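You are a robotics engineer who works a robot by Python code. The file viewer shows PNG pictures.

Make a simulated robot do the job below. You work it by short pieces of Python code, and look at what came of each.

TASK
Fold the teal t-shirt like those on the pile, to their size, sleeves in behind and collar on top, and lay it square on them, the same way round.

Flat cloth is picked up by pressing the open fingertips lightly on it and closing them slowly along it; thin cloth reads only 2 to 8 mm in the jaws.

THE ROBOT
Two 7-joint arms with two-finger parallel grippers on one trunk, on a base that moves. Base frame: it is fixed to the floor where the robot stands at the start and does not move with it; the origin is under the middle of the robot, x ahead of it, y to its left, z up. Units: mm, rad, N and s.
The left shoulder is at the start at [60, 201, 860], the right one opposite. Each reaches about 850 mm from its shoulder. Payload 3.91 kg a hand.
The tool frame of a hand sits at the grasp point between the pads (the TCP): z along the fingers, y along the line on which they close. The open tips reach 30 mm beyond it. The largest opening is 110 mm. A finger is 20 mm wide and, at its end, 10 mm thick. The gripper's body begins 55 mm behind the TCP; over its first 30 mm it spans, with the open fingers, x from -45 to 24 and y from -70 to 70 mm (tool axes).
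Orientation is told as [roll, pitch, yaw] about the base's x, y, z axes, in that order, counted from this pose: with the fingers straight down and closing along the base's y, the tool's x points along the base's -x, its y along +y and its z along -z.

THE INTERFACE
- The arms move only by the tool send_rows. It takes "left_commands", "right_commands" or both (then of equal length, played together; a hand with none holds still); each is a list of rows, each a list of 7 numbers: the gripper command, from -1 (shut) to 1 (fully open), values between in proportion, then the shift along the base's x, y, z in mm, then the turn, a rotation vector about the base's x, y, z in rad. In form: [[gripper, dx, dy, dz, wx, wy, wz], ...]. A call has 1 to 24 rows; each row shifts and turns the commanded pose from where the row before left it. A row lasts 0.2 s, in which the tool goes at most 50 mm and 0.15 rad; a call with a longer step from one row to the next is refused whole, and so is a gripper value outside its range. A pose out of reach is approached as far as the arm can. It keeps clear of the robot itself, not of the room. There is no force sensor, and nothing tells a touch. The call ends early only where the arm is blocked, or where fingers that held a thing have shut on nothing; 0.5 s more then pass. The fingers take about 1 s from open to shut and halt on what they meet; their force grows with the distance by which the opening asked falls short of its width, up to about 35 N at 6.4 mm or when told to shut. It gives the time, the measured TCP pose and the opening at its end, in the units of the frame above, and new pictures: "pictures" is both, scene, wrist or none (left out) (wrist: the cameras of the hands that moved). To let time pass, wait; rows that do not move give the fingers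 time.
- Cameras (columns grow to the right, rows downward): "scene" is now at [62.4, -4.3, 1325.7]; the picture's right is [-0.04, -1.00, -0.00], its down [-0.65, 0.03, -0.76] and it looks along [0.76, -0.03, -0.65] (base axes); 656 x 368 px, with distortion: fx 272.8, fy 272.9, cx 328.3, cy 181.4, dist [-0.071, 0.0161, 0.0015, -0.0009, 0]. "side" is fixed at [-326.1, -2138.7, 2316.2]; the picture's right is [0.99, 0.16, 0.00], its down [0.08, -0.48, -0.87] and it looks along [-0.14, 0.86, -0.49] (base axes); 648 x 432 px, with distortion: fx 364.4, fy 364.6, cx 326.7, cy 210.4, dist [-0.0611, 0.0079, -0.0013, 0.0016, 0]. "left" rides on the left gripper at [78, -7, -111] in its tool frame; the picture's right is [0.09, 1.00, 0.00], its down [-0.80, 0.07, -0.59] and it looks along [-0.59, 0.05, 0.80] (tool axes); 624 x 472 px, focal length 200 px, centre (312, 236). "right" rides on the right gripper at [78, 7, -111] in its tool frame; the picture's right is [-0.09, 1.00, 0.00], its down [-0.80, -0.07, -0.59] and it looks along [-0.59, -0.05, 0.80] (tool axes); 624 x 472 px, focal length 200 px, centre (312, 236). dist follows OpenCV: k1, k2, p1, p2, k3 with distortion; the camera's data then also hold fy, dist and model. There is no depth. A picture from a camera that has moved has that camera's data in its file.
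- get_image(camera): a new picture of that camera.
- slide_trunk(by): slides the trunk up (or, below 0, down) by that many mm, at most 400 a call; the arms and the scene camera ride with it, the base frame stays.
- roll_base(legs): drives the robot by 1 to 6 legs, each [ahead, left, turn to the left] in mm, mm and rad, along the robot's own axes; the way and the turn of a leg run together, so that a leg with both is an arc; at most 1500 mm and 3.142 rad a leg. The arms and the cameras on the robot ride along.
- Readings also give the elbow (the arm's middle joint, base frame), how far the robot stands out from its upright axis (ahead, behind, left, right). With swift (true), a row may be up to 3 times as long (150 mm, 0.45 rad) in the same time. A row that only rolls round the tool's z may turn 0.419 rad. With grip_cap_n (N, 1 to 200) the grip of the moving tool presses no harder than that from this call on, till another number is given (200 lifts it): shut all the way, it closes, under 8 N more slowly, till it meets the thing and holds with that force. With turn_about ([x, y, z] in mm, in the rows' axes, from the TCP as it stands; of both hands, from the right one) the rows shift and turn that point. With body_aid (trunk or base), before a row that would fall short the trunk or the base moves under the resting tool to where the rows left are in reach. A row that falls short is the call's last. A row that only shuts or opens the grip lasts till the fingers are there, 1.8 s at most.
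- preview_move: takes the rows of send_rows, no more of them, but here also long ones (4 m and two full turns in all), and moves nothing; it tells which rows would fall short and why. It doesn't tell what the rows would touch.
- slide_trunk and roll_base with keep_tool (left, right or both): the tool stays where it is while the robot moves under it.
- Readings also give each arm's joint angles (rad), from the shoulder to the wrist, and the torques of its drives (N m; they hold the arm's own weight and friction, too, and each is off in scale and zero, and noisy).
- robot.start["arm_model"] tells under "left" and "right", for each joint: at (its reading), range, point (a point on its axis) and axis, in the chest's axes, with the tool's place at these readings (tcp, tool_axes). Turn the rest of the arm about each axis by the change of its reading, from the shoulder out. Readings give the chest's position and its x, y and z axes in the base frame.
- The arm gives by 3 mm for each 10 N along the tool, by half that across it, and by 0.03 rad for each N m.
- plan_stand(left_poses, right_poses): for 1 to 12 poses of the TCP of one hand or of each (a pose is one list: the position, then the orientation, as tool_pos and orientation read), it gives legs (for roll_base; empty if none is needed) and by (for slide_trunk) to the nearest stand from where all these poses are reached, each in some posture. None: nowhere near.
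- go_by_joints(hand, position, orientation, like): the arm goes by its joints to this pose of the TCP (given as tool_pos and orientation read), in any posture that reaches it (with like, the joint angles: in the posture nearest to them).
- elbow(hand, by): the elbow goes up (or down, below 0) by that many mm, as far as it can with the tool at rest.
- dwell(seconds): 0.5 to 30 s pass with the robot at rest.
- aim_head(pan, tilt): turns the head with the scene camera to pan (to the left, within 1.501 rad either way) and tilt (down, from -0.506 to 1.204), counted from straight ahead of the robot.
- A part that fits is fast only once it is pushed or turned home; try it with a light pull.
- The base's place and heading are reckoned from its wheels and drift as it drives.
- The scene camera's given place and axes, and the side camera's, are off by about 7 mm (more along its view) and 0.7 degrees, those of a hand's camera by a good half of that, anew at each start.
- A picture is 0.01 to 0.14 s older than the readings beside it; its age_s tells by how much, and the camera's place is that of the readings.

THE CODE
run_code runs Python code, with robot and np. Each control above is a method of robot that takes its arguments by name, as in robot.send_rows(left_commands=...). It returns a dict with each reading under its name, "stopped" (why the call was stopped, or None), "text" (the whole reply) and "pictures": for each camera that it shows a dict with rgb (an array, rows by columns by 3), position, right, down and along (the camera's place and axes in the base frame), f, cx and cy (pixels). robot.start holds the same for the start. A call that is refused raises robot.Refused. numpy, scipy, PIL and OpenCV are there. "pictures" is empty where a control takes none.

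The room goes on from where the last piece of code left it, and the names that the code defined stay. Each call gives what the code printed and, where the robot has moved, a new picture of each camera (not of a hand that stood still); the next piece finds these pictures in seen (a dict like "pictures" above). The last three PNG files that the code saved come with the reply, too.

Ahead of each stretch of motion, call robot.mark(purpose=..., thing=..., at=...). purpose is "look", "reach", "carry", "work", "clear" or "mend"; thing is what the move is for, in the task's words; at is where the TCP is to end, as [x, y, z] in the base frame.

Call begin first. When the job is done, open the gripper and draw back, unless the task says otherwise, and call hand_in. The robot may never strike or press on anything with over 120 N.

Request:
begin()

```text
The code runs in /workdir/runs/start0.
t: 0.0
left_tool_pos: [431.7, 110.1, 1103.6]
left_orientation: [0.0, 0.0, 0.0]
left_grip_width: 110.2
left_joint angles: [-0.621, 0.429, -0.086, 0.871, -0.291, 2.011, 0.436]
left_joint torques: [-4.31, -7.63, 1.04, -5.73, 0.15, -0.05, 0.09]
left_elbow: [174.0, 230.0, 1176.0]
right_tool_pos: [361.1, -261.2, 1057.6]
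right_orientation: [0.002, 0.0, 0.0]
right_grip_width: 110.2
right_joint angles: [-0.087, 0.014, 0.185, 1.358, -0.353, 1.848, 0.187]
right_joint torques: [-1.9, -5.88, 1.79, -5.62, 0.04, 0.08, -0.01]
right_elbow: [65.0, -317.0, 1177.0]
trunk travel left (down, up): [-304.0, 286.0]
robot x, y, heading: [2.9, 2.9, 0.002]
stands out: [480.0, 290.0, 310.0, 390.0]
chest position: [1.2, -0.4, 859.4]
chest axes: [[1.0, 0.0, -0.0014], [0.0, 1.0, 0.0004], [0.0014, -0.0004, 1.0]]
head pan, tilt: [-0.042, 0.712]
at 0 s; pictures: scene, right, left, side
```

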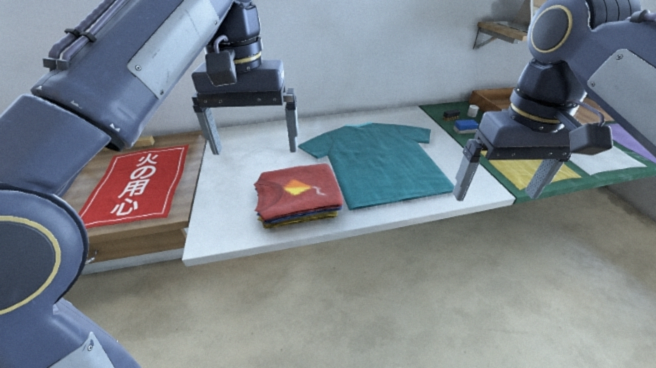

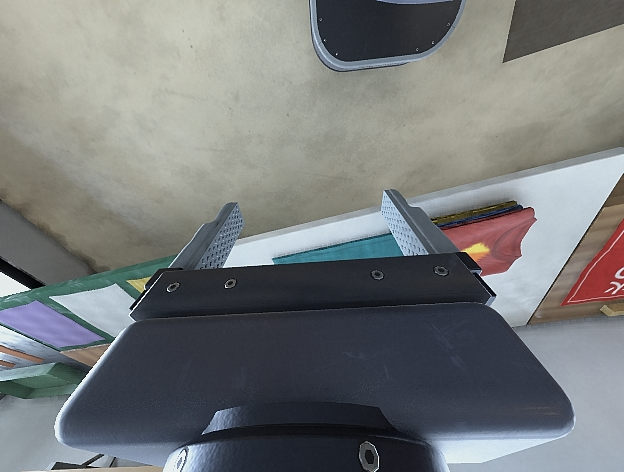

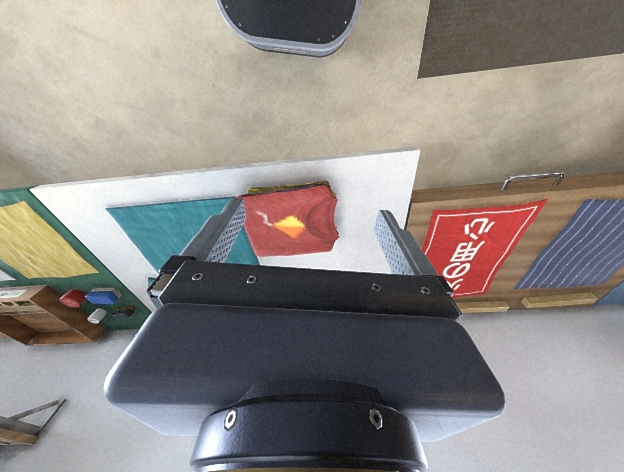

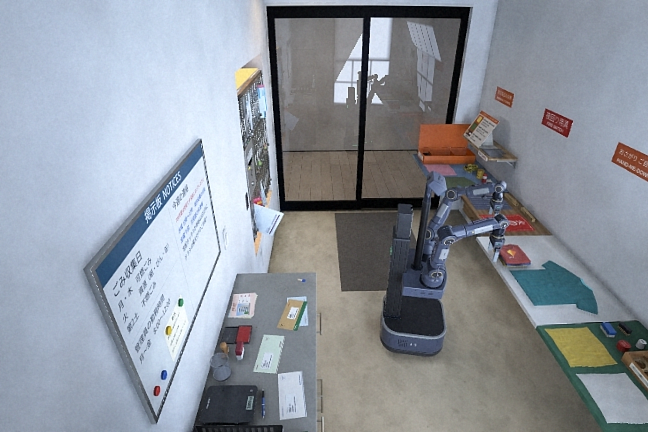

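```python
import cv2, os, json
from PIL import Image
print(robot.start.keys())
P0=robot.start['pictures']
for k,v in P0.items():
    print(k,{a:(b if a!='rgb' else b.shape) for a,b in v.items()})
def up(rgb,box,s,name):
    x0,y0,x1,y1=box
    im=Image.fromarray(rgb[y0:y1,x0:x1]).resize((int((x1-x0)*s),int((y1-y0)*s)),Image.BICUBIC)
    im.save(name)
up(P0['scene']['rgb'],(230,100,480,250),5,'a.png')
up(P0['left']['rgb'],(200,150,380,290),6,'b.png')
up(P0['side']['rgb'],(470,220,648,340),6,'c.png')
print(robot.start['arm_model'])
print(robot.start['text'])
```

```text
dict_keys(['stopped', 'text', 't', 'left_tool_pos', 'left_orientation', 'left_grip_width', 'left_joint angles', 'left_joint torques', 'left_elbow', 'right_tool_pos', 'right_orientation', 'right_grip_width', 'right_joint angles', 'right_joint torques', 'right_elbow', 'trunk travel left (down, up)', 'robot x, y, heading', 'stands out', 'chest position', 'chest axes', 'head pan, tilt', 'pictures', 'arm_model'])
scene {'position': array([  62.4,   -4.3, 1325.7]), 'right': array([-4.140e-02, -9.991e-01, -4.000e-04]), 'down': array([-0.6543,  0.0274, -0.7557]), 'along': array([ 0.7551, -0.0311, -0.6549]), 'f': 272.8, 'cx': 328.3, 'cy': 181.4, 'fy': 272.9, 'dist': array([-0.071 ,  0.0161,  0.0015, -0.0009,  0.    ]), 'model': 'radial', 'age_s': 0.072, 'rgb': (368, 656, 3)}
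right {'position': array([ 282.5, -253.8, 1169.3]), 'right': array([0.0876, 0.9962, 0.0017]), 'down': array([ 0.8016, -0.0715,  0.5937]), 'along': array([ 0.5915, -0.0507, -0.8047]), 'f': 200.0, 'cx': 312.0, 'cy': 236.0, 'age_s': 0.093, 'rgb': (472, 624, 3)}
left {'position': array([ 354.4,  103.6, 1214.3]), 'right': array([-8.790e-02,  9.961e-01,  6.000e-04]), 'down': array([0.802 , 0.0704, 0.5931]), 'along': array([ 0.5908,  0.0527, -0.8051]), 'f': 200.0, 'cx': 312.0, 'cy': 236.0, 'age_s': 0.084, 'rgb': (472, 624, 3)}
side {'position': array([ -326.1, -2138.7,  2316.2]), 'right': array([0.9864, 0.1642, 0.    ]), 'down': array([ 0.0806, -0.484 , -0.8713]), 'along': array([-0.1431,  0.8595, -0.4907]), 'f': 364.4, 'cx': 326.7, 'cy': 210.4, 'fy': 364.6, 'dist': array([-0.0611,  0.0079, -0.0013,  0.0016,  0.    ]), 'model': 'radial', 'age_s': 0.095, 'rgb': (432, 648, 3)}
{'left': {'at': [-0.62064, 0.42848, -0.08517, 0.87109, -0.29182, 2.00992, 0.43703], 'range': [[-2.25147, 2.25147], [-1.46608, 2.05949], [-2.56563, 2.56563], [0.03491, 2.6529], [-2.86234, 2.86234], [-2.00713, 2.00713], [-3.00197, 3.00197]], 'point': [[59.0, 146.5, -150.9], [58.8, 201.8, 0.2], [93.0, 210.4, 95.3], [172.6, 230.6, 317.2], [254.4, 192.3, 359.9], [428.2, 111.1, 450.5], [428.3, 111.1, 380.5]], 'axis': [[-0.0013, 0.3433, 0.9392], [0.582, 0.764, -0.2784], [-0.3367, -0.0852, -0.9377], [0.5169, 0.8157, -0.2598], [-0.819, 0.3828, -0.4274], [0.4233, 0.906, 0.0003], [-0.0023, 0.0008, 1.0]], 'slides': [False, False, False, False, False, False, False], 'tcp': [428.6, 111.0, 245.5], 'tool_axes': [[-1.0, 0.0001, -0.0023], [0.0001, 1.0, -0.0008], [0.0023, -0.0008, -1.0]]}, 'right': {'at': [-0.08692, 0.01379, 0.18553, 1.35787, -0.35273, 1.84865, 0.18745], 'range': [[-2.25147, 2.25147], [-1.46608, 2.05949], [-2.56563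, 2.56563], [0.03491, 2.6529], [-2.86234, 2.86234], [-2.00713, 2.00713], [-3.00197, 3.00197]], 'point': [[59.0, -145.9, -150.8], [58.8, -201.1, 0.4], [60.1, -235.7, 95.7], [63.0, -316.4, 318.1], [157.3, -298.5, 345.8], [357.5, -260.5, 404.6], [357.7, -260.4, 334.6]], 'axis': [[0.0013, 0.3425, -0.9395], [-0.0872, 0.936, 0.3411], [0.0125, -0.3414, 0.9399], [-0.2694, 0.904, 0.3319], [0.9438, 0.1794, 0.2775], [-0.1868, 0.9824, 0.0001], [0.0033, 0.0007, -1.0]], 'slides': [False, False, False, False, False, False, False], 'tcp': [358.2, -260.3, 199.6], 'tool_axes': [[-1.0, -0.0005, -0.0033], [-0.0005, 1.0, 0.0007], [0.0033, 0.0007, -1.0]]}}
t: 0.0
left_tool_pos: [431.7, 110.1, 1103.6]
left_orientation: [0.0, 0.0, 0.0]
left_grip_width: 110.2
left_joint angles: [-0.621, 0.429, -0.086, 0.871, -0.291, 2.011, 0.436]
left_joint torques: [-4.31, -7.63, 1.04, -5.73, 0.15, -0.05, 0.09]
left_elbow: [174.0, 230.0, 1176.0]
right_tool_pos: [361.1, -261.2, 1057.6]
right_orientation: [0.002, 0.0, 0.0]
right_grip_width: 110.2
right_joint angles: [-0.087, 0.014, 0.185, 1.358, -0.353, 1.848, 0.187]
right_joint torques: [-1.9, -5.88, 1.79, -5.62, 0.04, 0.08, -0.01]
right_elbow: [65.0, -317.0, 1177.0]
trunk travel left (down, up): [-304.0, 286.0]
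robot x, y, heading: [2.9, 2.9, 0.002]
stands out: [480.0, 290.0, 310.0, 390.0]
chest position: [1.2, -0.4, 859.4]
chest axes: [[1.0, 0.0, -0.0014], [0.0, 1.0, 0.0004], [0.0014, -0.0004, 1.0]]
head pan, tilt: [-0.042, 0.712]
at 0 s; pictures: a.png, b.png, c.png
```

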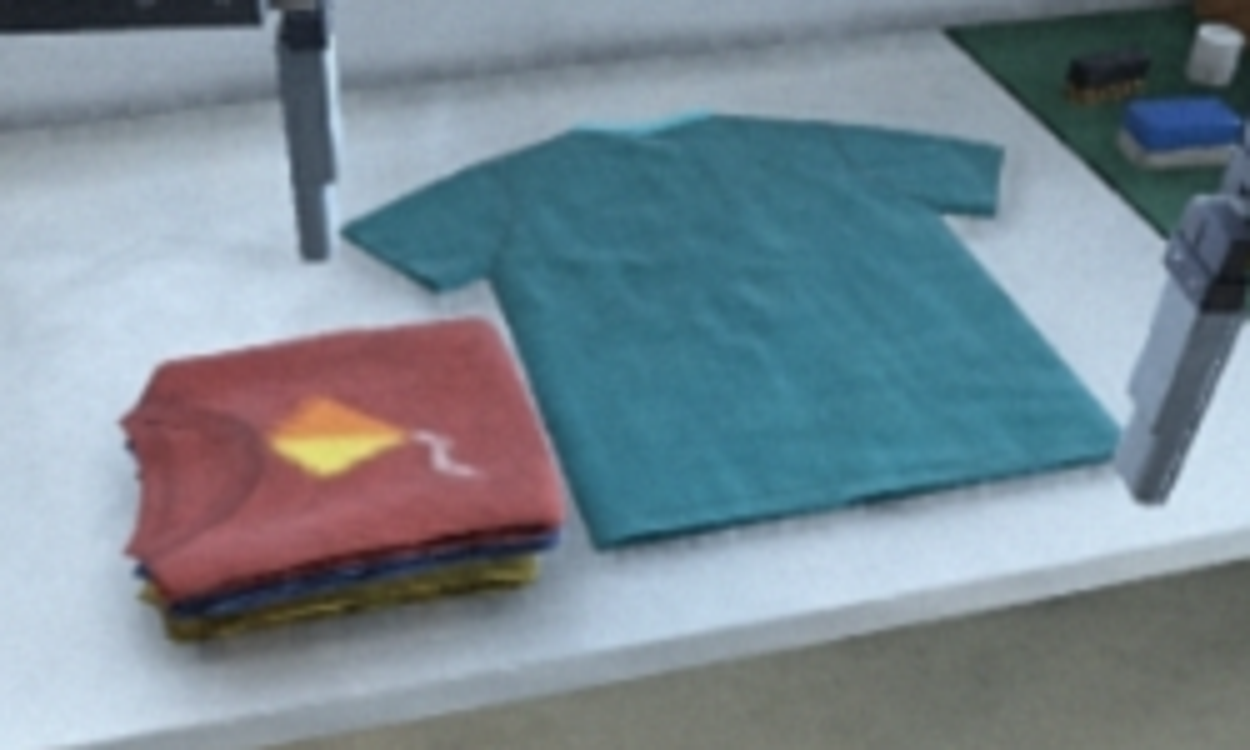

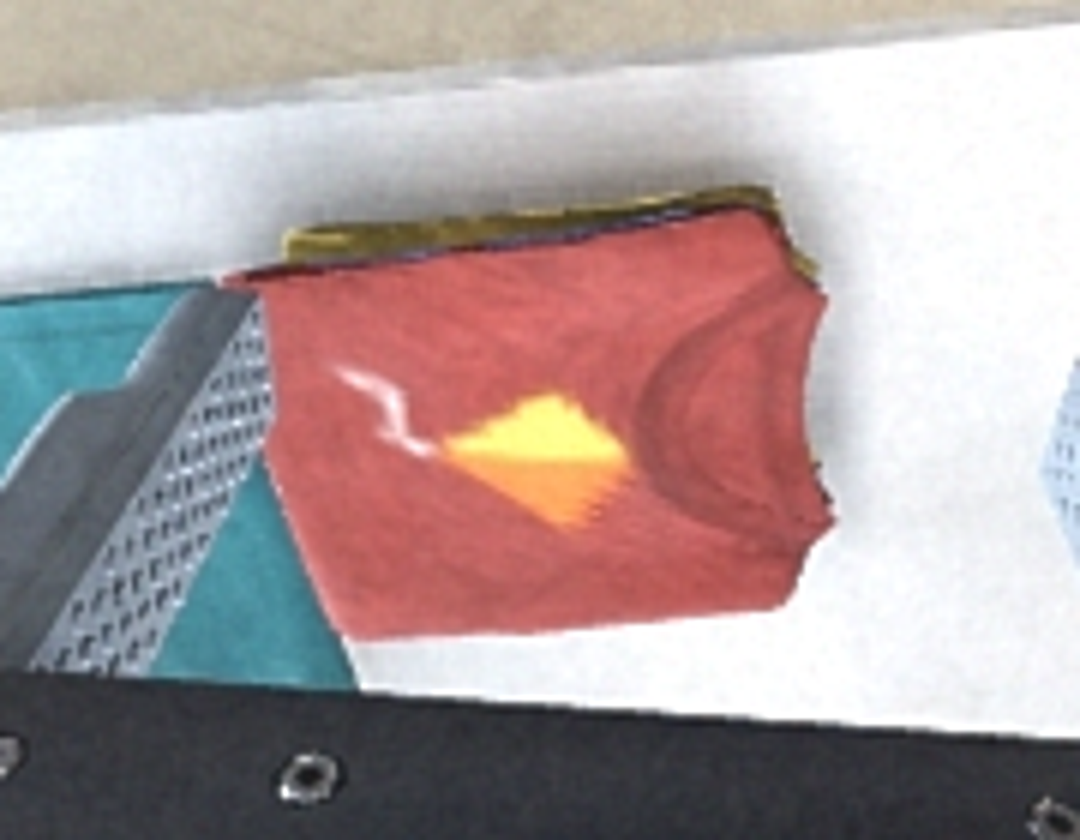

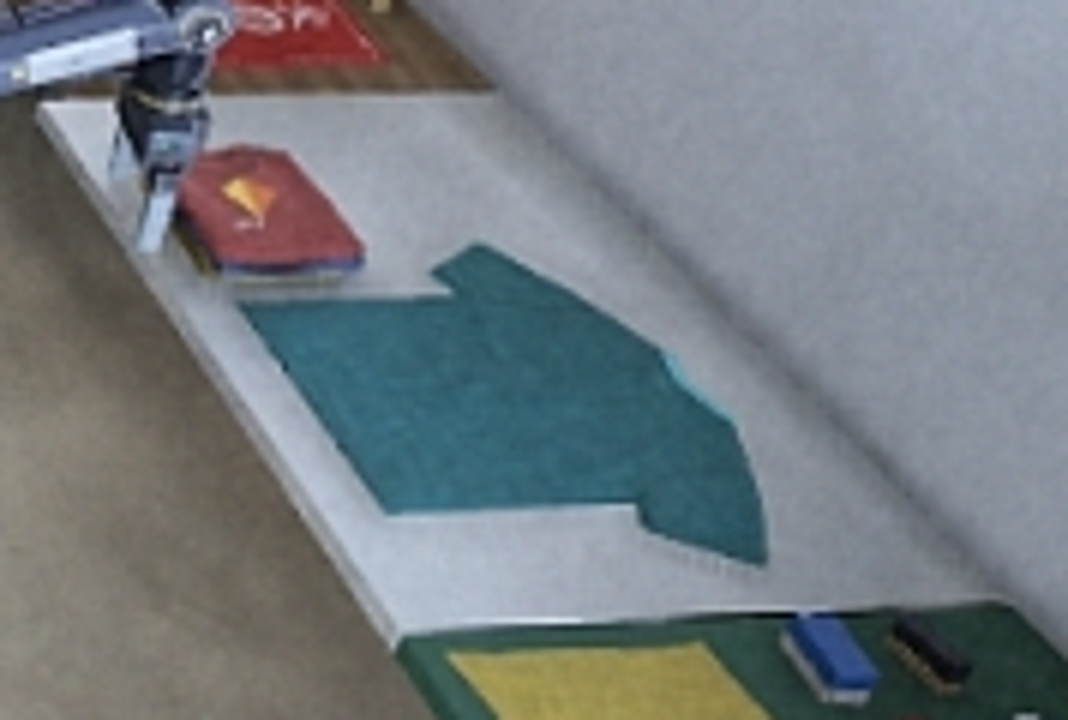

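```python
def Kof(c): return np.array([[c['f'],0,c['cx']],[0,c.get('fy',c['f']),c['cy']],[0,0,1.]])
def Rof(c): return np.array([c['right'],c['down'],c['along']],float)
def ray(c,u,v):
    d=c.get('dist',None)
    p=np.array([[[u,v]]],float)
    if d is not None:
        n=cv2.undistortPointsIter(p,Kof(c),np.array(d,float),None,None,(3,50,1e-8))[0,0]
    else:
        n=np.array([(u-c['cx'])/c['f'],(v-c['cy'])/c['f']])
    r=Rof(c).T@np.array([n[0],n[1],1.]); return r/np.linalg.norm(r)
def onz(c,u,v,z):
    r=ray(c,u,v); p=np.array(c['position'],float); return p+r*(z-p[2])/r[2]
def proj(c,X):
    X=np.atleast_2d(np.array(X,float)); Y=(X-np.array(c['position']))@Rof(c).T
    x=Y[:,0]/Y[:,2]; y=Y[:,1]/Y[:,2]
    d=c.get('dist',None)
    if d is not None:
        k1,k2,p1,p2,k3=d; r2=x*x+y*y; f=1+k1*r2+k2*r2*r2+k3*r2**3
        x,y=x*f+2*p1*x*y+p2*(r2+2*x*x), y*f+p1*(r2+2*y*y)+2*p2*x*y
    return np.c_[c['f']*x+c['cx'],c.get('fy',c['f'])*y+c['cy']]
def tri(obs):
    A=np.zeros((3,3));b=np.zeros(3)
    for c,u,v in obs:
        r=ray(c,u,v);M=np.eye(3)-np.outer(r,r);A+=M;b+=M@np.array(c['position'])
    X=np.linalg.solve(A,b)
    return X.round(1),[ (proj(c,X)[0]-[u,v]).round(1) for c,u,v in obs]
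S,L,R_,D=P0['scene'],P0['left'],P0['right'],P0['side']
def sa(x,y): return (S,230+x/5-.5,100+y/5-.5)
def lb(x,y): return (L,200+x/6-.5,150+y/6-.5)
def dc(x,y): return (D,470+x/6-.5,220+y/6-.5)
print('table FL',tri([(S,183,260.5),(L,419.5,149.5),dc(38,103)]))
print('table FL',tri([(S,183,260.5),(L,419.5,149.5),(R_,623,147)]))
print('table FR',tri([(S,515,197),(L,31,189),dc(400,640)]))
print('hem R',tri([sa(1135,455),(L,106,208),dc(388,514),(R_,272,260)]))
print('hem L',tri([sa(597,547),dc(238,303)]))
print('kite top',tri([sa(270,442),lb(635,470),dc(222,180)]))
print('kite bot',tri([sa(410,437),lb(440,448),dc(262,222)]))
print('kite bot',tri([sa(410,437),lb(440,448)]))
print('sleeveL',tri([sa(341,233),dc(479,241)]),tri([sa(437,292),dc(431,272)]))
print('sleeveR',tri([sa(1004,149),dc(767,567)]),tri([sa(995,216),dc(641,525)]))
up(P0['left']['rgb'],(0,130,220,340),5,'a.png')
up(P0['right']['rgb'],(230,130,624,340),3,'b.png')
up(P0['scene']['rgb'],(160,90,540,280),3.5,'c.png')
```

```text
table FL (array([426.9, 326. , 782.3]), [array([-2.7, -1.2]), array([-0.7, -4.2]), array([0.9, 0.3])])
table FL (array([433.2, 334.6, 762.5]), [array([-2.4,  1.3]), array([-2. , -2.7]), array([-1.3,  4.8])])
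table FR (array([ 597.4, -557.5,  776.2]), [array([-7.1,  1.5]), array([-13.8,  -1.3]), array([0.5, 0.7])])
hem R (array([ 631.9, -391.7,  783.2]), [array([-5.7,  0. ]), array([-7.6, -0. ]), array([0. , 0.6]), array([-1. , -0.8])])
hem L (array([560.4, -79.3, 797. ]), [array([-0.1, -0.5]), array([-0.2,  0.1])])
kite top (array([589.7, 100.8, 847.2]), [array([-3.9,  1. ]), array([-4.3, -5.3]), array([ 1.9, -0.7])])
kite bot (array([607.9,  28.3, 834. ]), [array([-3.7,  0.3]), array([-4. , -0.4]), array([0.2, 0.2])])
kite bot (array([630.7,  25.8, 808.1]), [array([-2.2,  1.7]), array([-2.8,  1.6])])
sleeveL (array([866.3,  70.7, 801.3]), [array([-0.4, -1.3]), array([-0.5,  0.6])]) (array([792. ,   4. , 800.7]), [array([-0.3, -1. ]), array([-0.4,  0.4])])
sleeveR (array([ 965.5, -435.3,  799.7]), [array([-0.2, -0.9]), array([-0.5,  0.5])]) (array([ 864. , -393.9,  803.3]), [array([-0.2, -0.7]), array([-0.4,  0.3])])
at 0 s; pictures: a.png, b.png, c.png
```

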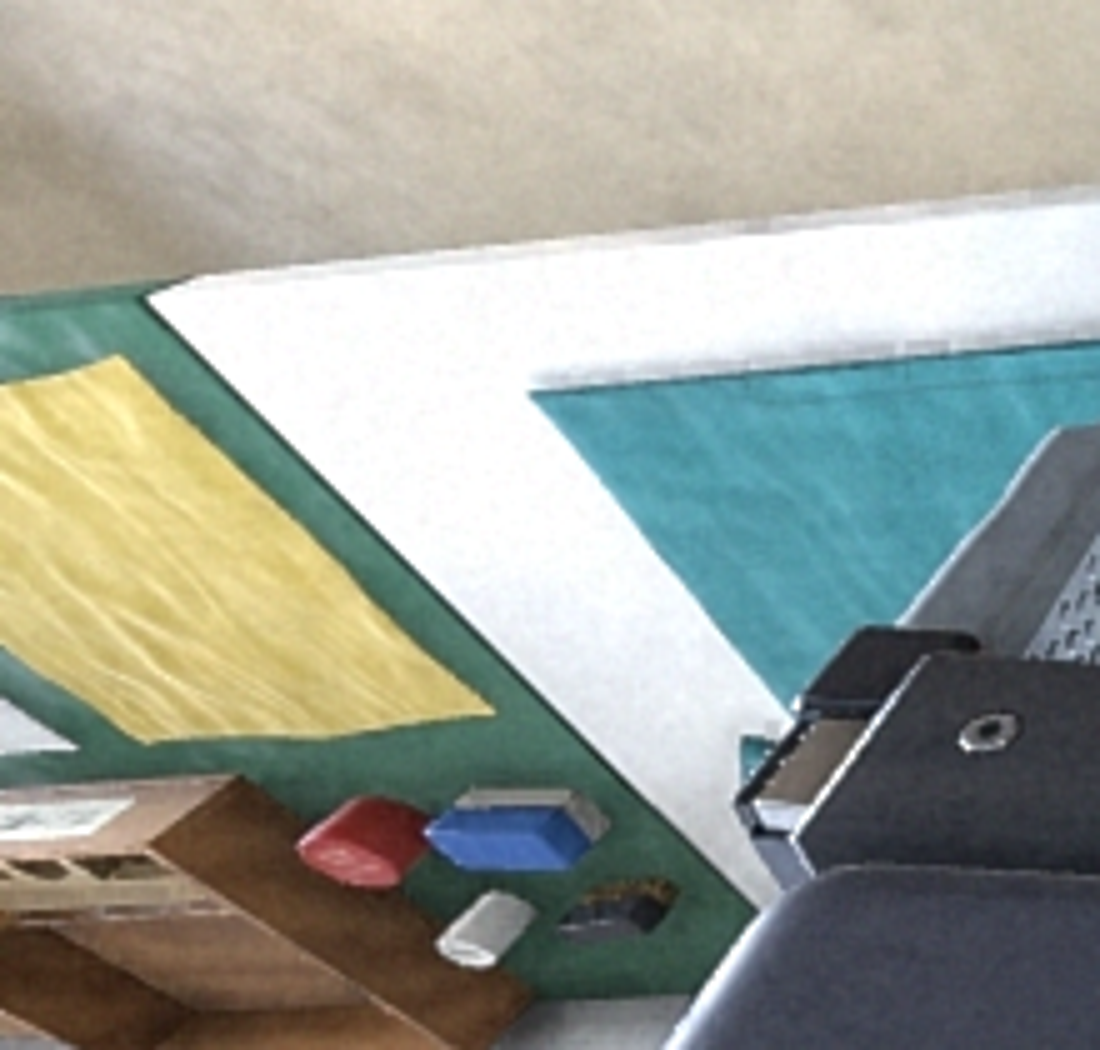

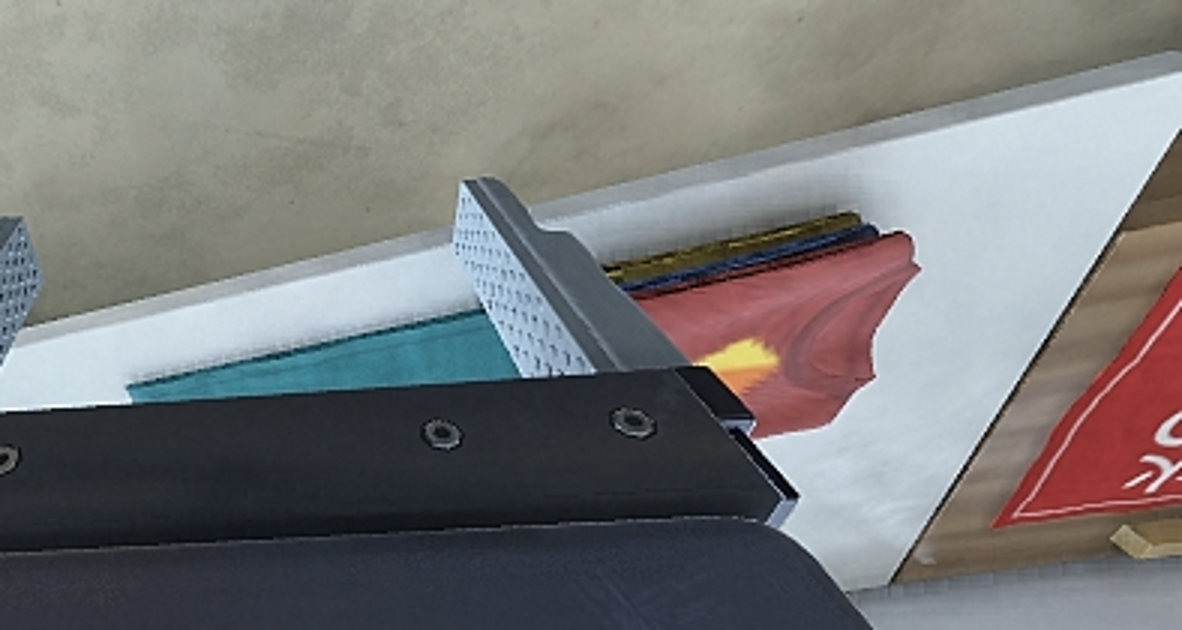

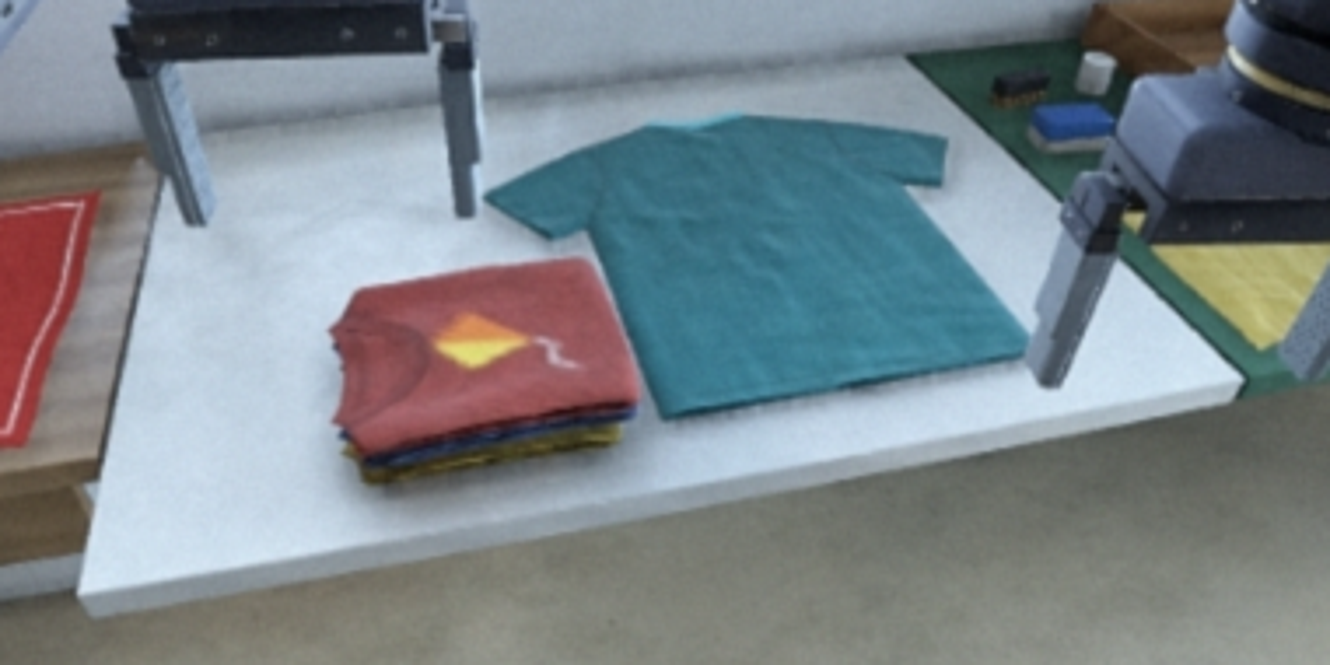

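```python
from PIL import ImageDraw
def zoom(c,box,s,name=None,step=10,pts=None,gamma=1.0):
    x0,y0,x1,y1=box
    a=c['rgb'][y0:y1,x0:x1]
    if gamma!=1.0: a=(255*(a/255.)**gamma).astype(np.uint8)
    im=Image.fromarray(a).resize((int((x1-x0)*s),int((y1-y0)*s)),Image.BICUBIC)
    d=ImageDraw.Draw(im)
    if step:
        for x in range((x0//step+1)*step,x1,step):
            X=(x-x0+.5)*s; d.line([(X,0),(X,8)],fill=(255,255,0)); d.text((X+2,8),str(x),fill=(255,0,0))
        for y in range((y0//step+1)*step,y1,step):
            Y=(y-y0+.5)*s; d.line([(0,Y),(8,Y)],fill=(255,255,0)); d.text((9,Y-4),str(y),fill=(255,0,0))
    if pts is not None:
        for u,v in pts:
            X=(u-x0+.5)*s;Y=(v-y0+.5)*s; d.line([(X-5,Y),(X+5,Y)],fill=(255,0,255)); d.line([(X,Y-5),(X,Y+5)],fill=(255,0,255))
    if name: im.save(name)
    return im
def rpy2R(o):
    from scipy.spatial.transform import Rotation as Ro
    return Ro.from_euler('xyz',o).as_matrix()@np.diag([-1,1,-1.])
def tips(pos,o,w):
    R=rpy2R(o); out=[]
    for sy in (1,-1):
        for x in (-10,10):
            for t in (0,10):
                out.append(np.array(pos)+R@np.array([x,sy*(w/2+t),30]))
    return np.array(out)
st=robot.start
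tl=tips(st['left_tool_pos'],st['left_orientation'],110.2); tr=tips(st['right_tool_pos'],st['right_orientation'],110.2)
pts=np.r_[proj(S,tl),proj(S,tr)]
a=zoom(S,(195,125,315,170),9,pts=pts); b=zoom(S,(440,170,560,215),9,pts=pts)
im=Image.new('RGB',(1080,810)); im.paste(a,(0,0)); im.paste(b,(0,405)); im.save('a.png')
zoom(D,(360,160,540,370),5,'b.png',pts=proj(D,np.r_[tl[:1],tr[:1],[[0,0,0],[250,0,0],[60,-201,860],[60,-146,709]]]),gamma=0.7)
a=zoom(L,(190,180,420,240),5,pts=proj(L,tl)); b=zoom(R_,(190,175,420,235),5,pts=proj(R_,tr))
im=Image.new('RGB',(1150,600)); im.paste(a,(0,0)); im.paste(b,(0,300)); im.save('c.png')
for (u,v) in [(220,0),(222,20),(240,42),(290,52),(330,50),(350,30),(360,0)]: print(onz(L,u,v,250).round())
```

```text
[ 153. -209.  250.]
[ 197. -211.  250.]
[ 246. -158.  250.]
[256.  17. 250.]
[239. 158. 250.]
[183. 219. 250.]
[113. 237. 250.]
at 0 s; pictures: a.png, b.png, c.png
```

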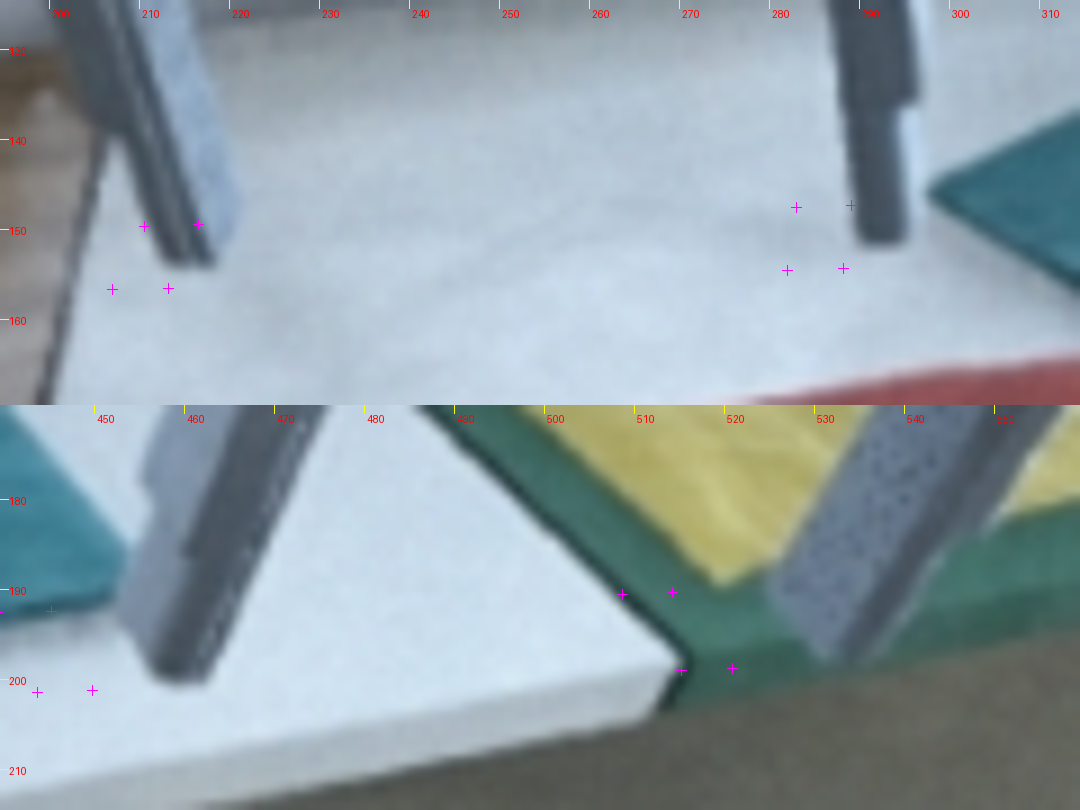

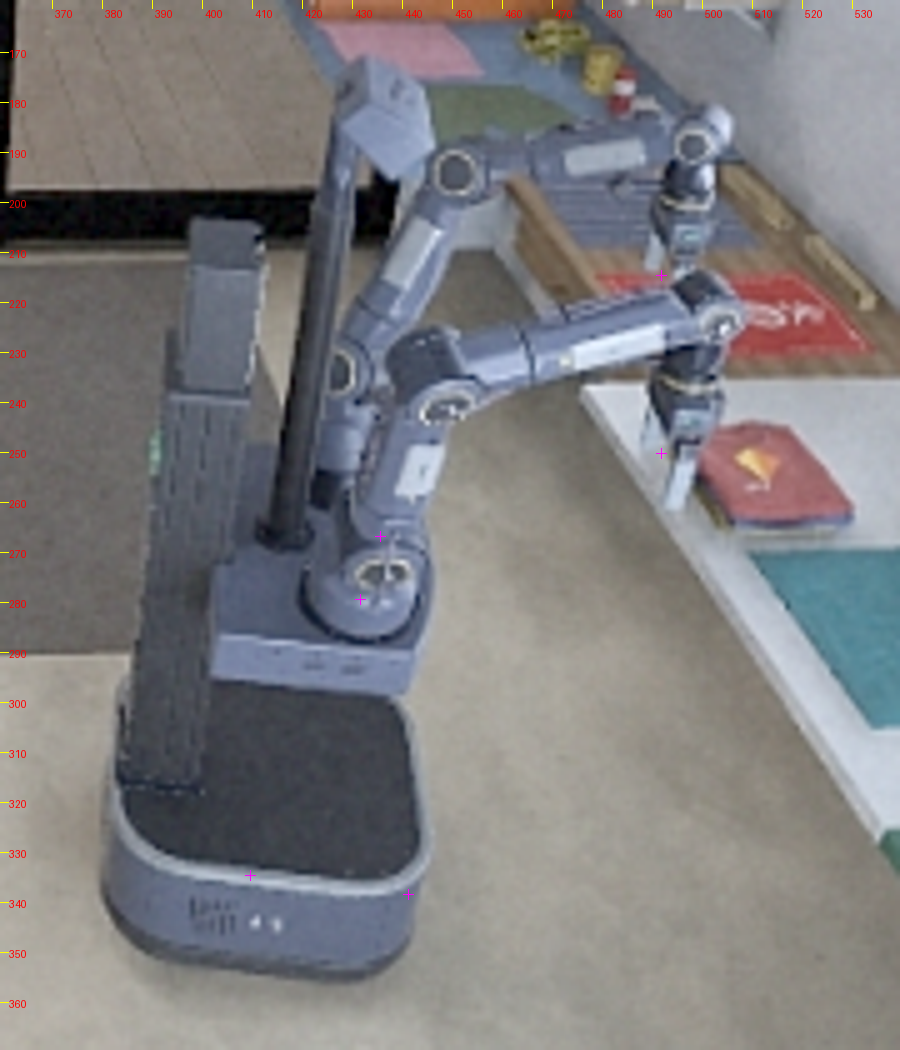

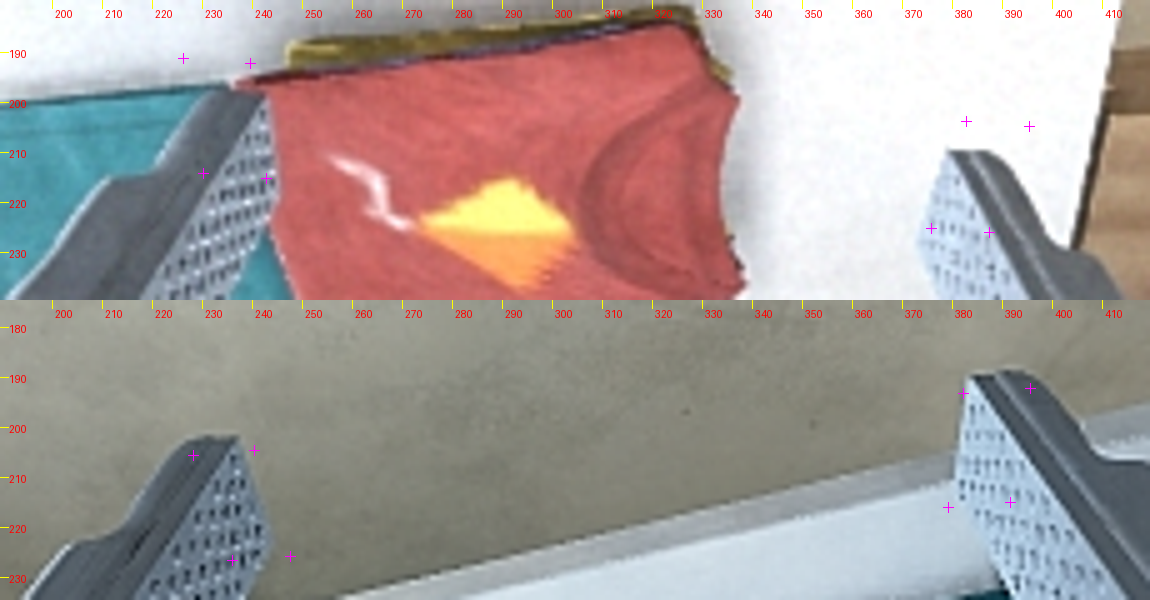

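```python
def sheet(items,name,s=12,r=12,cols=4):
    W=2*r*s
    rows=(len(items)+cols-1)//cols
    im=Image.new('RGB',(W*cols+4*cols,W*rows+4*rows))
    for i,(c,u,v) in enumerate(items):
        h,w=c['rgb'].shape[:2]
        x0=int(min(max(round(u)-r,0),w-2*r));y0=int(min(max(round(v)-r,0),h-2*r))
        im.paste(zoom(c,(x0,y0,x0+2*r,y0+2*r),s,step=5,pts=[(u,v)]),((i%cols)*(W+4),(i//cols)*(W+4)))
    im.save(name)
sheet([(S,182.3,259.7),(L,419.5,151),dc(38,103),(R_,623,153),
       (S,515,197.5),(L,28.7,188.9),dc(400,640),(L,105.5,207.8),
       (R_,272,258),dc(388,514),sa(270,442),lb(635,470),
       sa(410,437),lb(440,448),sa(325,478),lb(555,393)],'a.png')
sheet([(S,188,144.5),(L,433,209),(S,80.5,228),(L,547.5,199.5),
       (S,168,216),(R_,561,305),(S,519.5,189.5),(L,23.5,200.5),
       (S,419,105.5),(L,152,313),(S,204,140),(R_,527,324),
       (S,254.5,185),lb(832,520),(R_,521,256),(R_,537,219)],'b.png')
```

```text
at 0 s; pictures: a.png, b.png
```

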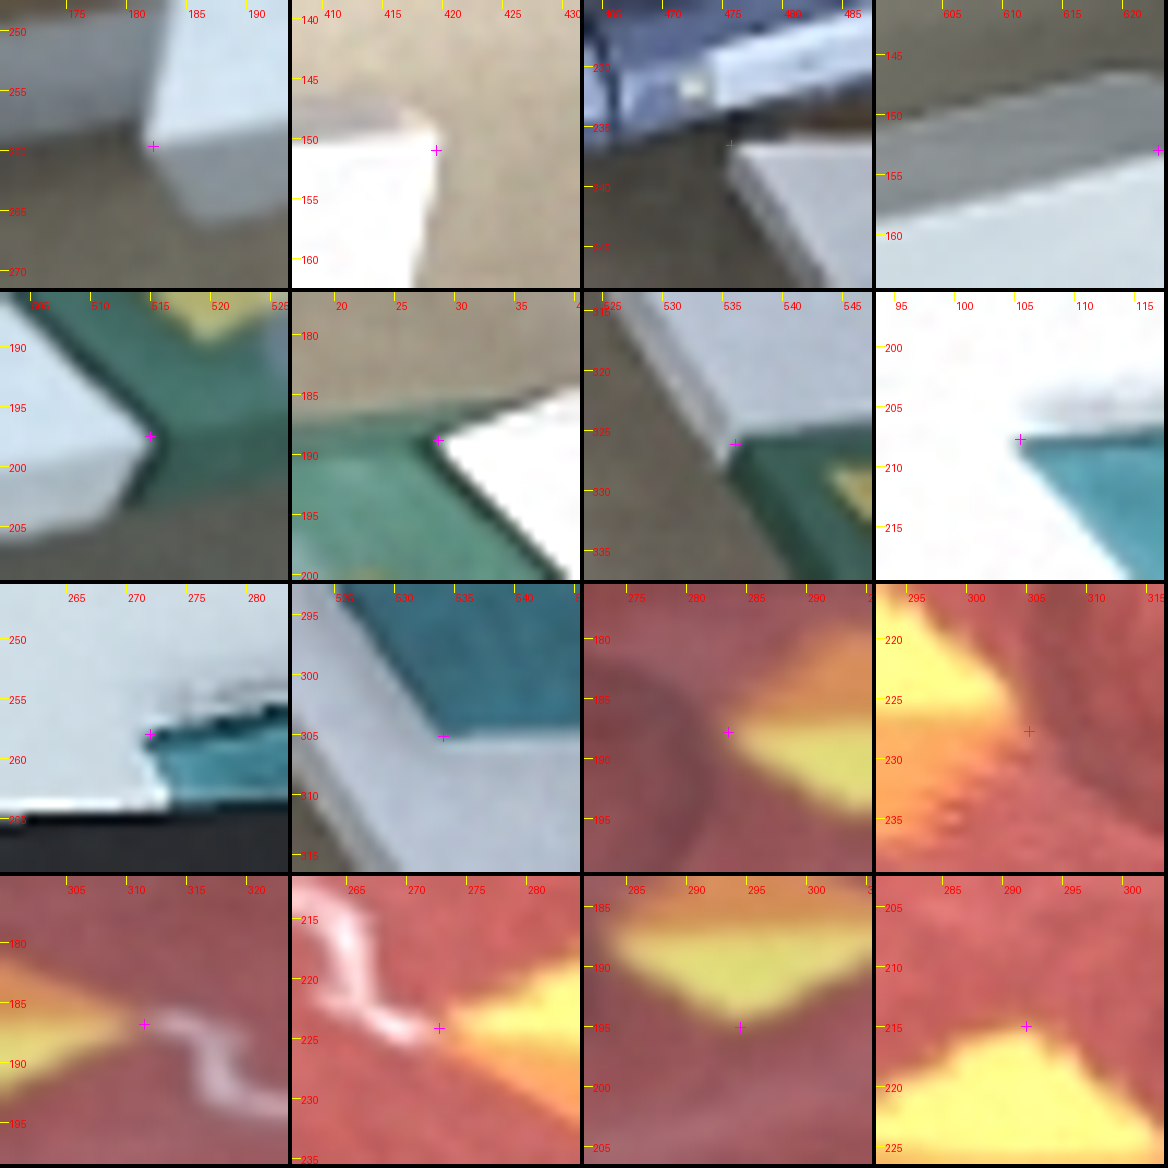

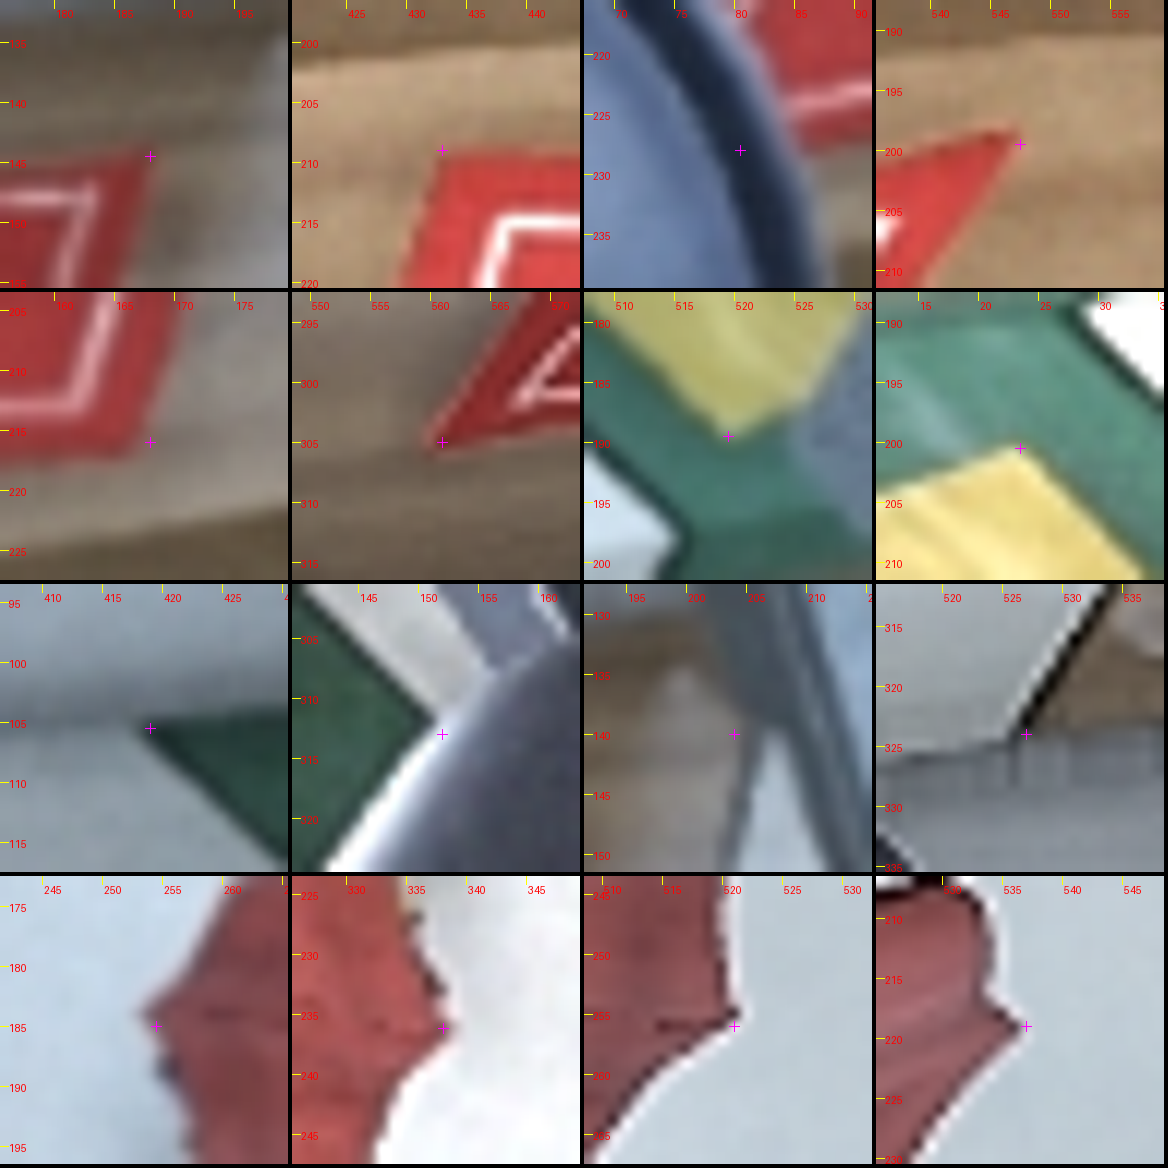

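```python
from scipy.optimize import least_squares
from scipy.spatial.transform import Rotation as Ro
def corr(c,p):
    # p: shift in camera axes (3), rotvec in camera axes (3)
    R=Rof(c); U,_,Vt=np.linalg.svd(R); R=U@Vt
    c2=dict(c); c2['position']=np.array(c['position'])+R.T@p[:3]
    R2=(R.T@Ro.from_rotvec(p[3:]).as_matrix()).T
    c2['right'],c2['down'],c2['along']=R2
    return c2
cams={'S':S,'L':L,'R':R_,'D':D}
def o(t): 
    for k,c in cams.items():
        if t[0] is c: return (k,t[1],t[2])
feat={
 'FL':[('S',181.4,259.5),('L',420,149.3),('D',475.7,236.4)],
 'FLb':[('S',186.3,266.3),('R',620.5,146.2)],
 'FR':[('S',515.3,197.6),('L',28.5,188.9),('D',536,326)],
 'hemR':[('L',104.5,208),('R',271.2,258.3),('D',534,305.4)],
 'hemL':[o(sa(597,547)),o(dc(238,303))],
 'k1':[('S',283.3,187.8),('L',305.4,227.3)],
 'k2':[('S',311.5,186.7),('L',272.3,224)],
 'k3':[('S',294.4,195),('L',291.7,214.6)],
 'ban1':[('S',166.2,217.2),('L',433,209.3)],
 'ban2':[('S',188.6,143.5),('R',559.3,306.2)],
 'yel':[('S',519.6,190),('L',23.3,200.2),o(dc(446,652))],
 'neckF':[('S',252.6,184),('L',339.3,236.3),('R',521.7,255.3)],
 'neckN':[o(sa(123,551)),o(lb(828,296)),('R',537.2,219)],
 'sl1':[o(sa(341,233)),o(dc(479,241))],'sl2':[o(sa(437,292)),o(dc(431,272))],
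 'sr1':[o(sa(1004,149)),o(dc(767,567))],'sr2':[o(sa(995,216)),o(dc(641,525))],
 'BR':[('S',417.5,105),o(dc(1000,598))],
 'BL':[('R',525.7,324.3),o(dc(497,93))],
}
fixed=[('S',tl[1*0+0],218.3,153.8),('S',tl[1],213,154),('S',tl[4],289.6,151.7),('S',tl[5],295.3,151.5)]
# which of the model points is the near side?
print(tl.round(1))
Rl=rpy2R(st['left_orientation']);Rr=rpy2R(st['right_orientation']);pl=np.array(st['left_tool_pos']);pr=np.array(st['right_tool_pos'])
def T(side,x,y,z=30): return (pl+Rl@[x,y,z]) if side=='l' else (pr+Rr@[x,y,z])
fixed=[('S',T('l',10,55.1),218.5,153.8),('S',T('l',10,-55.1),289.6,151.7),('S',T('r',10,55.1),462.6,200.4),('S',T('r',10,-55.1),530.7,198.2),('S',T('r',-10,-55.1),524.5,190),
 ('L',T('l',10,-55.1),243,198.3),('L',T('l',10,55.1),379,209.3),('R',T('r',10,-55.1),237,201.7),('R',T('r',10,55.1),383,189.5)]
names=list(feat)
X0=np.array([tri([(cams[k],u,v) for k,u,v in feat[n]])[0] for n in names])
sig={'S':[6,6,12,.009,.009,.009],'D':[6,6,12,.009,.009,.009],'L':[3,3,6,.005,.005,.005],'R':[3,3,6,.005,.005,.005]}
ks=list(cams)
def res(x,show=False):
    cc={k:corr(cams[k],x[6*i:6*i+6]) for i,k in enumerate(ks)}
    zt=x[24]; X=x[25:].reshape(-1,3); r=[]
    for i,k in enumerate(ks): r+=list(x[6*i:6*i+6]/sig[k])
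    for n,Xi in zip(names,X):
        for k,u,v in feat[n]:
            e=proj(cc[k],Xi)[0]-[u,v]; r+=list(e/0.6)
            if show: print(n,k,e.round(1),Xi.round(1))
        if n in('FL','FR','BL','BR'): r.append((Xi[2]-zt)/0.5)
        if n in('hemR','hemL','sl1','sl2','sr1','sr2'): r.append((Xi[2]-zt-4)/2)
    for k,Xf,u,v in fixed:
        e=proj(cc[k],Xf)[0]-[u,v]; r+=list(e/0.8)
        if show: print('fix',k,e.round(1))
    return np.array(r)
sol=least_squares(res,np.r_[np.zeros(24),775,X0.ravel()],loss='soft_l1',x_scale='jac')
res(sol.x,True); print(sol.x[:24].reshape(4,6).round(4),sol.x[24])
cov=np.linalg.inv(sol.jac.T@sol.jac); print(np.sqrt(cov[24,24]))
CP={k:sol.x[6*i:6*i+6] for i,k in enumerate(ks)}
```

```text
[[ 441.7  165.2 1073.6]
 [ 441.7  175.2 1073.6]
 [ 421.7  165.2 1073.6]
 [ 421.7  175.2 1073.6]
 [ 441.7   55.  1073.6]
 [ 441.7   45.  1073.6]
 [ 421.7   55.  1073.6]
 [ 421.7   45.  1073.6]]
FL S [0.1 0.3] [429.6 337.3 774.3]
FL L [0.  0.1] [429.6 337.3 774.3]
FL D [ 0.4 -0.2] [429.6 337.3 774.3]
FLb S [-0.1 -0.2] [427.8 333.9 750.5]
FLb R [-0.1 -0.2] [427.8 333.9 750.5]
FR S [0.  0.5] [ 599.3 -549.6  774.3]
FR L [-0.1  0.2] [ 599.3 -549.6  774.3]
FR D [ 0.4 -1. ] [ 599.3 -549.6  774.3]
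hemR L [0.  0.1] [ 633.5 -391.5  778.3]
hemR R [-0.1 -0.1] [ 633.5 -391.5  778.3]
hemR D [ 0.  -0.2] [ 633.5 -391.5  778.3]
hemL S [-0.   0.1] [573.3 -63.3 778.5]
hemL D [ 0.1 -0. ] [573.3 -63.3 778.5]
k1 S [-0.  0.] [614.5 111.  823.8]
k1 L [-0.  0.] [614.5 111.  823.8]
k2 S [ 0.1 -0.1] [605.5  34.5 833.6]
k2 L [ 0.1 -0.1] [605.5  34.5 833.6]
k3 S [ 0.1 -0. ] [577.9  78.  831.3]
k3 L [ 0.1 -0. ] [577.9  78.  831.3]
ban1 S [0.2 0.1] [565.7 430.7 771.5]
ban1 L [0.2 0.1] [565.7 430.7 771.5]
ban2 S [-0.  -0.1] [922.6 496.1 777.1]
ban2 R [-0.  -0.1] [922.6 496.1 777.1]
yel S [-0.3 -0.2] [ 628.3 -576.6  779. ]
yel L [-0.1 -0. ] [ 628.3 -576.6  779. ]
yel D [-0.3  0.4] [ 628.3 -576.6  779. ]
neckF S [ 0.1 -0.1] [633.  196.3 824.3]
neckF L [ 0.1 -0. ] [633.  196.3 824.3]
neckF R [-0. -0.] [633.  196.3 824.3]
neckN S [0.1 0.4] [533.7 174.7 825.6]
neckN L [-0.   0.2] [533.7 174.7 825.6]
neckN R [0.1 0.1] [533.7 174.7 825.6]
sl1 S [-0.1 -0.3] [883.6  91.3 778.3]
sl1 D [-0.3  0.5] [883.6  91.3 778.3]
sl2 S [-0.1 -0.1] [808.6  23.2 778.5]
sl2 D [-0.1  0.3] [808.6  23.2 778.5]
sr1 S [ 0.1 -0.3] [ 984.1 -417.9  777.7]
sr1 D [-0.2 -0. ] [ 984.1 -417.9  777.7]
sr2 S [-0.1  0.3] [ 882.7 -377.2  779.6]
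sr2 D [0.2 0.3] [ 882.7 -377.2  779.6]
BR S [-0.   0.2] [1200.3 -429.2  774.3]
BR D [ 0.1 -0. ] [1200.3 -429.2  774.3]
BL R [-0.1  0. ] [1032.5  451.   774.3]
BL D [-0.2 -0.4] [1032.5  451.   774.3]
fix S [-0.2 -0.1]
fix S [-0.6  0. ]
fix S [0.5 0. ]
fix S [0.3 0.2]
fix S [-0.6 -0.5]
fix L [ 0.2 -0.3]
fix L [-0.4 -0.2]
fix R [ 0.1 -0.1]
fix R [0.1 0.4]
[[-7.40610e+00  1.50050e+00  1.42712e+01 -3.20000e-03 -1.37000e-02
  -2.10000e-03]
 [ 7.02000e-01 -3.33710e+00 -8.86350e+00 -3.30000e-03 -1.30000e-03
  -3.40000e-03]
 [ 1.42980e+00  1.94330e+00  4.76970e+00  2.60000e-03 -2.50000e-03
  -1.50000e-03]
 [ 9.88800e-01  4.40500e-01  1.68020e+00 -6.00000e-04  1.20000e-03
   4.00000e-03]] 774.3203091617336
3.737109622591074
at 0 s; pictures: none, as the robot has not moved
```

```python
ZT=774.3
th=np.arctan2(599.3-429.6,337.3+549.6); O=np.array([(429.6+599.3)/2,(337.3-549.6)/2])
eu=np.array([np.cos(th),np.sin(th)]); ev=np.array([-np.sin(th),np.cos(th)])
def W(u,v,z=None):
    p=O+u*eu+v*ev
    return p if z is None else np.array([p[0],p[1],z])
def UV(p): 
    d=np.array(p)[:2]-O; return np.array([d@eu,d@ev])
def top(c,z,ur,vr,s=1.5,name=None,grid=50,pts=None,gain=1.0,polys=None):
    us=np.arange(ur[1],ur[0],-1/s); vs=np.arange(vr[1],vr[0],-1/s)
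    VV,UU=np.meshgrid(vs,us)
    X=np.stack([O[0]+UU*eu[0]+VV*ev[0],O[1]+UU*eu[1]+VV*ev[1],np.full_like(UU,z)],-1).reshape(-1,3)
    q=proj(c,X); dep=(X-c['position'])@np.array(c['along']); q[dep<5]=-10
    q=q.reshape(UU.shape+(2,)).astype(np.float32)
    a=cv2.remap(c['rgb'],q[...,0],q[...,1],cv2.INTER_CUBIC)
    if gain!=1: a=np.clip(a*float(gain),0,255).astype(np.uint8)
    im=Image.fromarray(a); d=ImageDraw.Draw(im,'RGBA')
    if grid:
        for u in range(int(np.ceil(ur[0]/grid))*grid,int(ur[1])+1,grid):
            Y=(ur[1]-u)*s; d.line([(0,Y),(im.width,Y)],fill=(255,255,0,60)); d.text((2,Y-11),str(u),fill=(255,0,0,255))
        for v in range(int(np.ceil(vr[0]/grid))*grid,int(vr[1])+1,grid):
            Xx=(vr[1]-v)*s; d.line([(Xx,0),(Xx,im.height)],fill=(255,255,0,60)); d.text((Xx+2,2),str(v),fill=(255,0,0,255))
    if pts is not None:
        for u,v in pts:
            Xx=(vr[1]-v)*s;Y=(ur[1]-u)*s; d.line([(Xx-6,Y),(Xx+6,Y)],fill=(255,0,255,255)); d.line([(Xx,Y-6),(Xx,Y+6)],fill=(255,0,255,255))
    if polys is not None:
        for pl_ in polys:
            d.line([((vr[1]-v)*s,(ur[1]-u)*s) for u,v in list(pl_)+[pl_[0]]],fill=(255,0,255,255))
    if name: im.save(name)
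    return im
Sc=corr(S,CP['S']);Lc=corr(L,CP['L']);Rc=corr(R_,CP['R']);Dc=corr(D,CP['D'])
top(Sc,ZT+4,(-30,520),(-350,380),1.7,'a.png',gain=1.2)
a=top(Sc,827,(20,280),(50,350),2.2,grid=20,gain=1.2);b=top(Lc,827,(20,280),(50,350),2.2,grid=20)
im=Image.new('RGB',(a.width*2,a.height)); im.paste(a,(0,0)); im.paste(b,(a.width,0)); im.save('b.png')
print(th,O)
for n,X in zip(names,sol.x[25:].reshape(-1,3)): print(n,UV(X).round(1),X[2].round(1))
print(UV([0,0]))
```

```text
0.1890555421094689 [ 514.45 -106.15]
FL [  0.  451.5] 774.3
FLb [ -2.4 448.5] 750.5
FR [   0.  -451.5] 774.3
hemR [  63.3 -302.6] 778.3
hemL [65.8 31. ] 778.5
k1 [139.1 194.5] 823.8
k2 [115.9 121.1] 833.6
k3 [ 96.9 169. ] 831.3
ban1 [151.2 517.6] 771.5
ban2 [514.  514.8] 777.1
yel [  23.4 -483.5] 779.0
neckF [173.3 274.8] 824.3
neckN [ 71.6 272.2] 825.6
sl1 [399.7 124.5] 778.3
sl2 [313.2  71.7] 778.5
sr1 [ 402.7 -394.4] 777.7
sr2 [ 310.8 -335.5] 779.6
BR [ 612.9 -446.2] 774.3
BL [613.5 449.9] 774.3
[-485.33470278  200.93991958]
at 0 s; pictures: a.png, b.png
```

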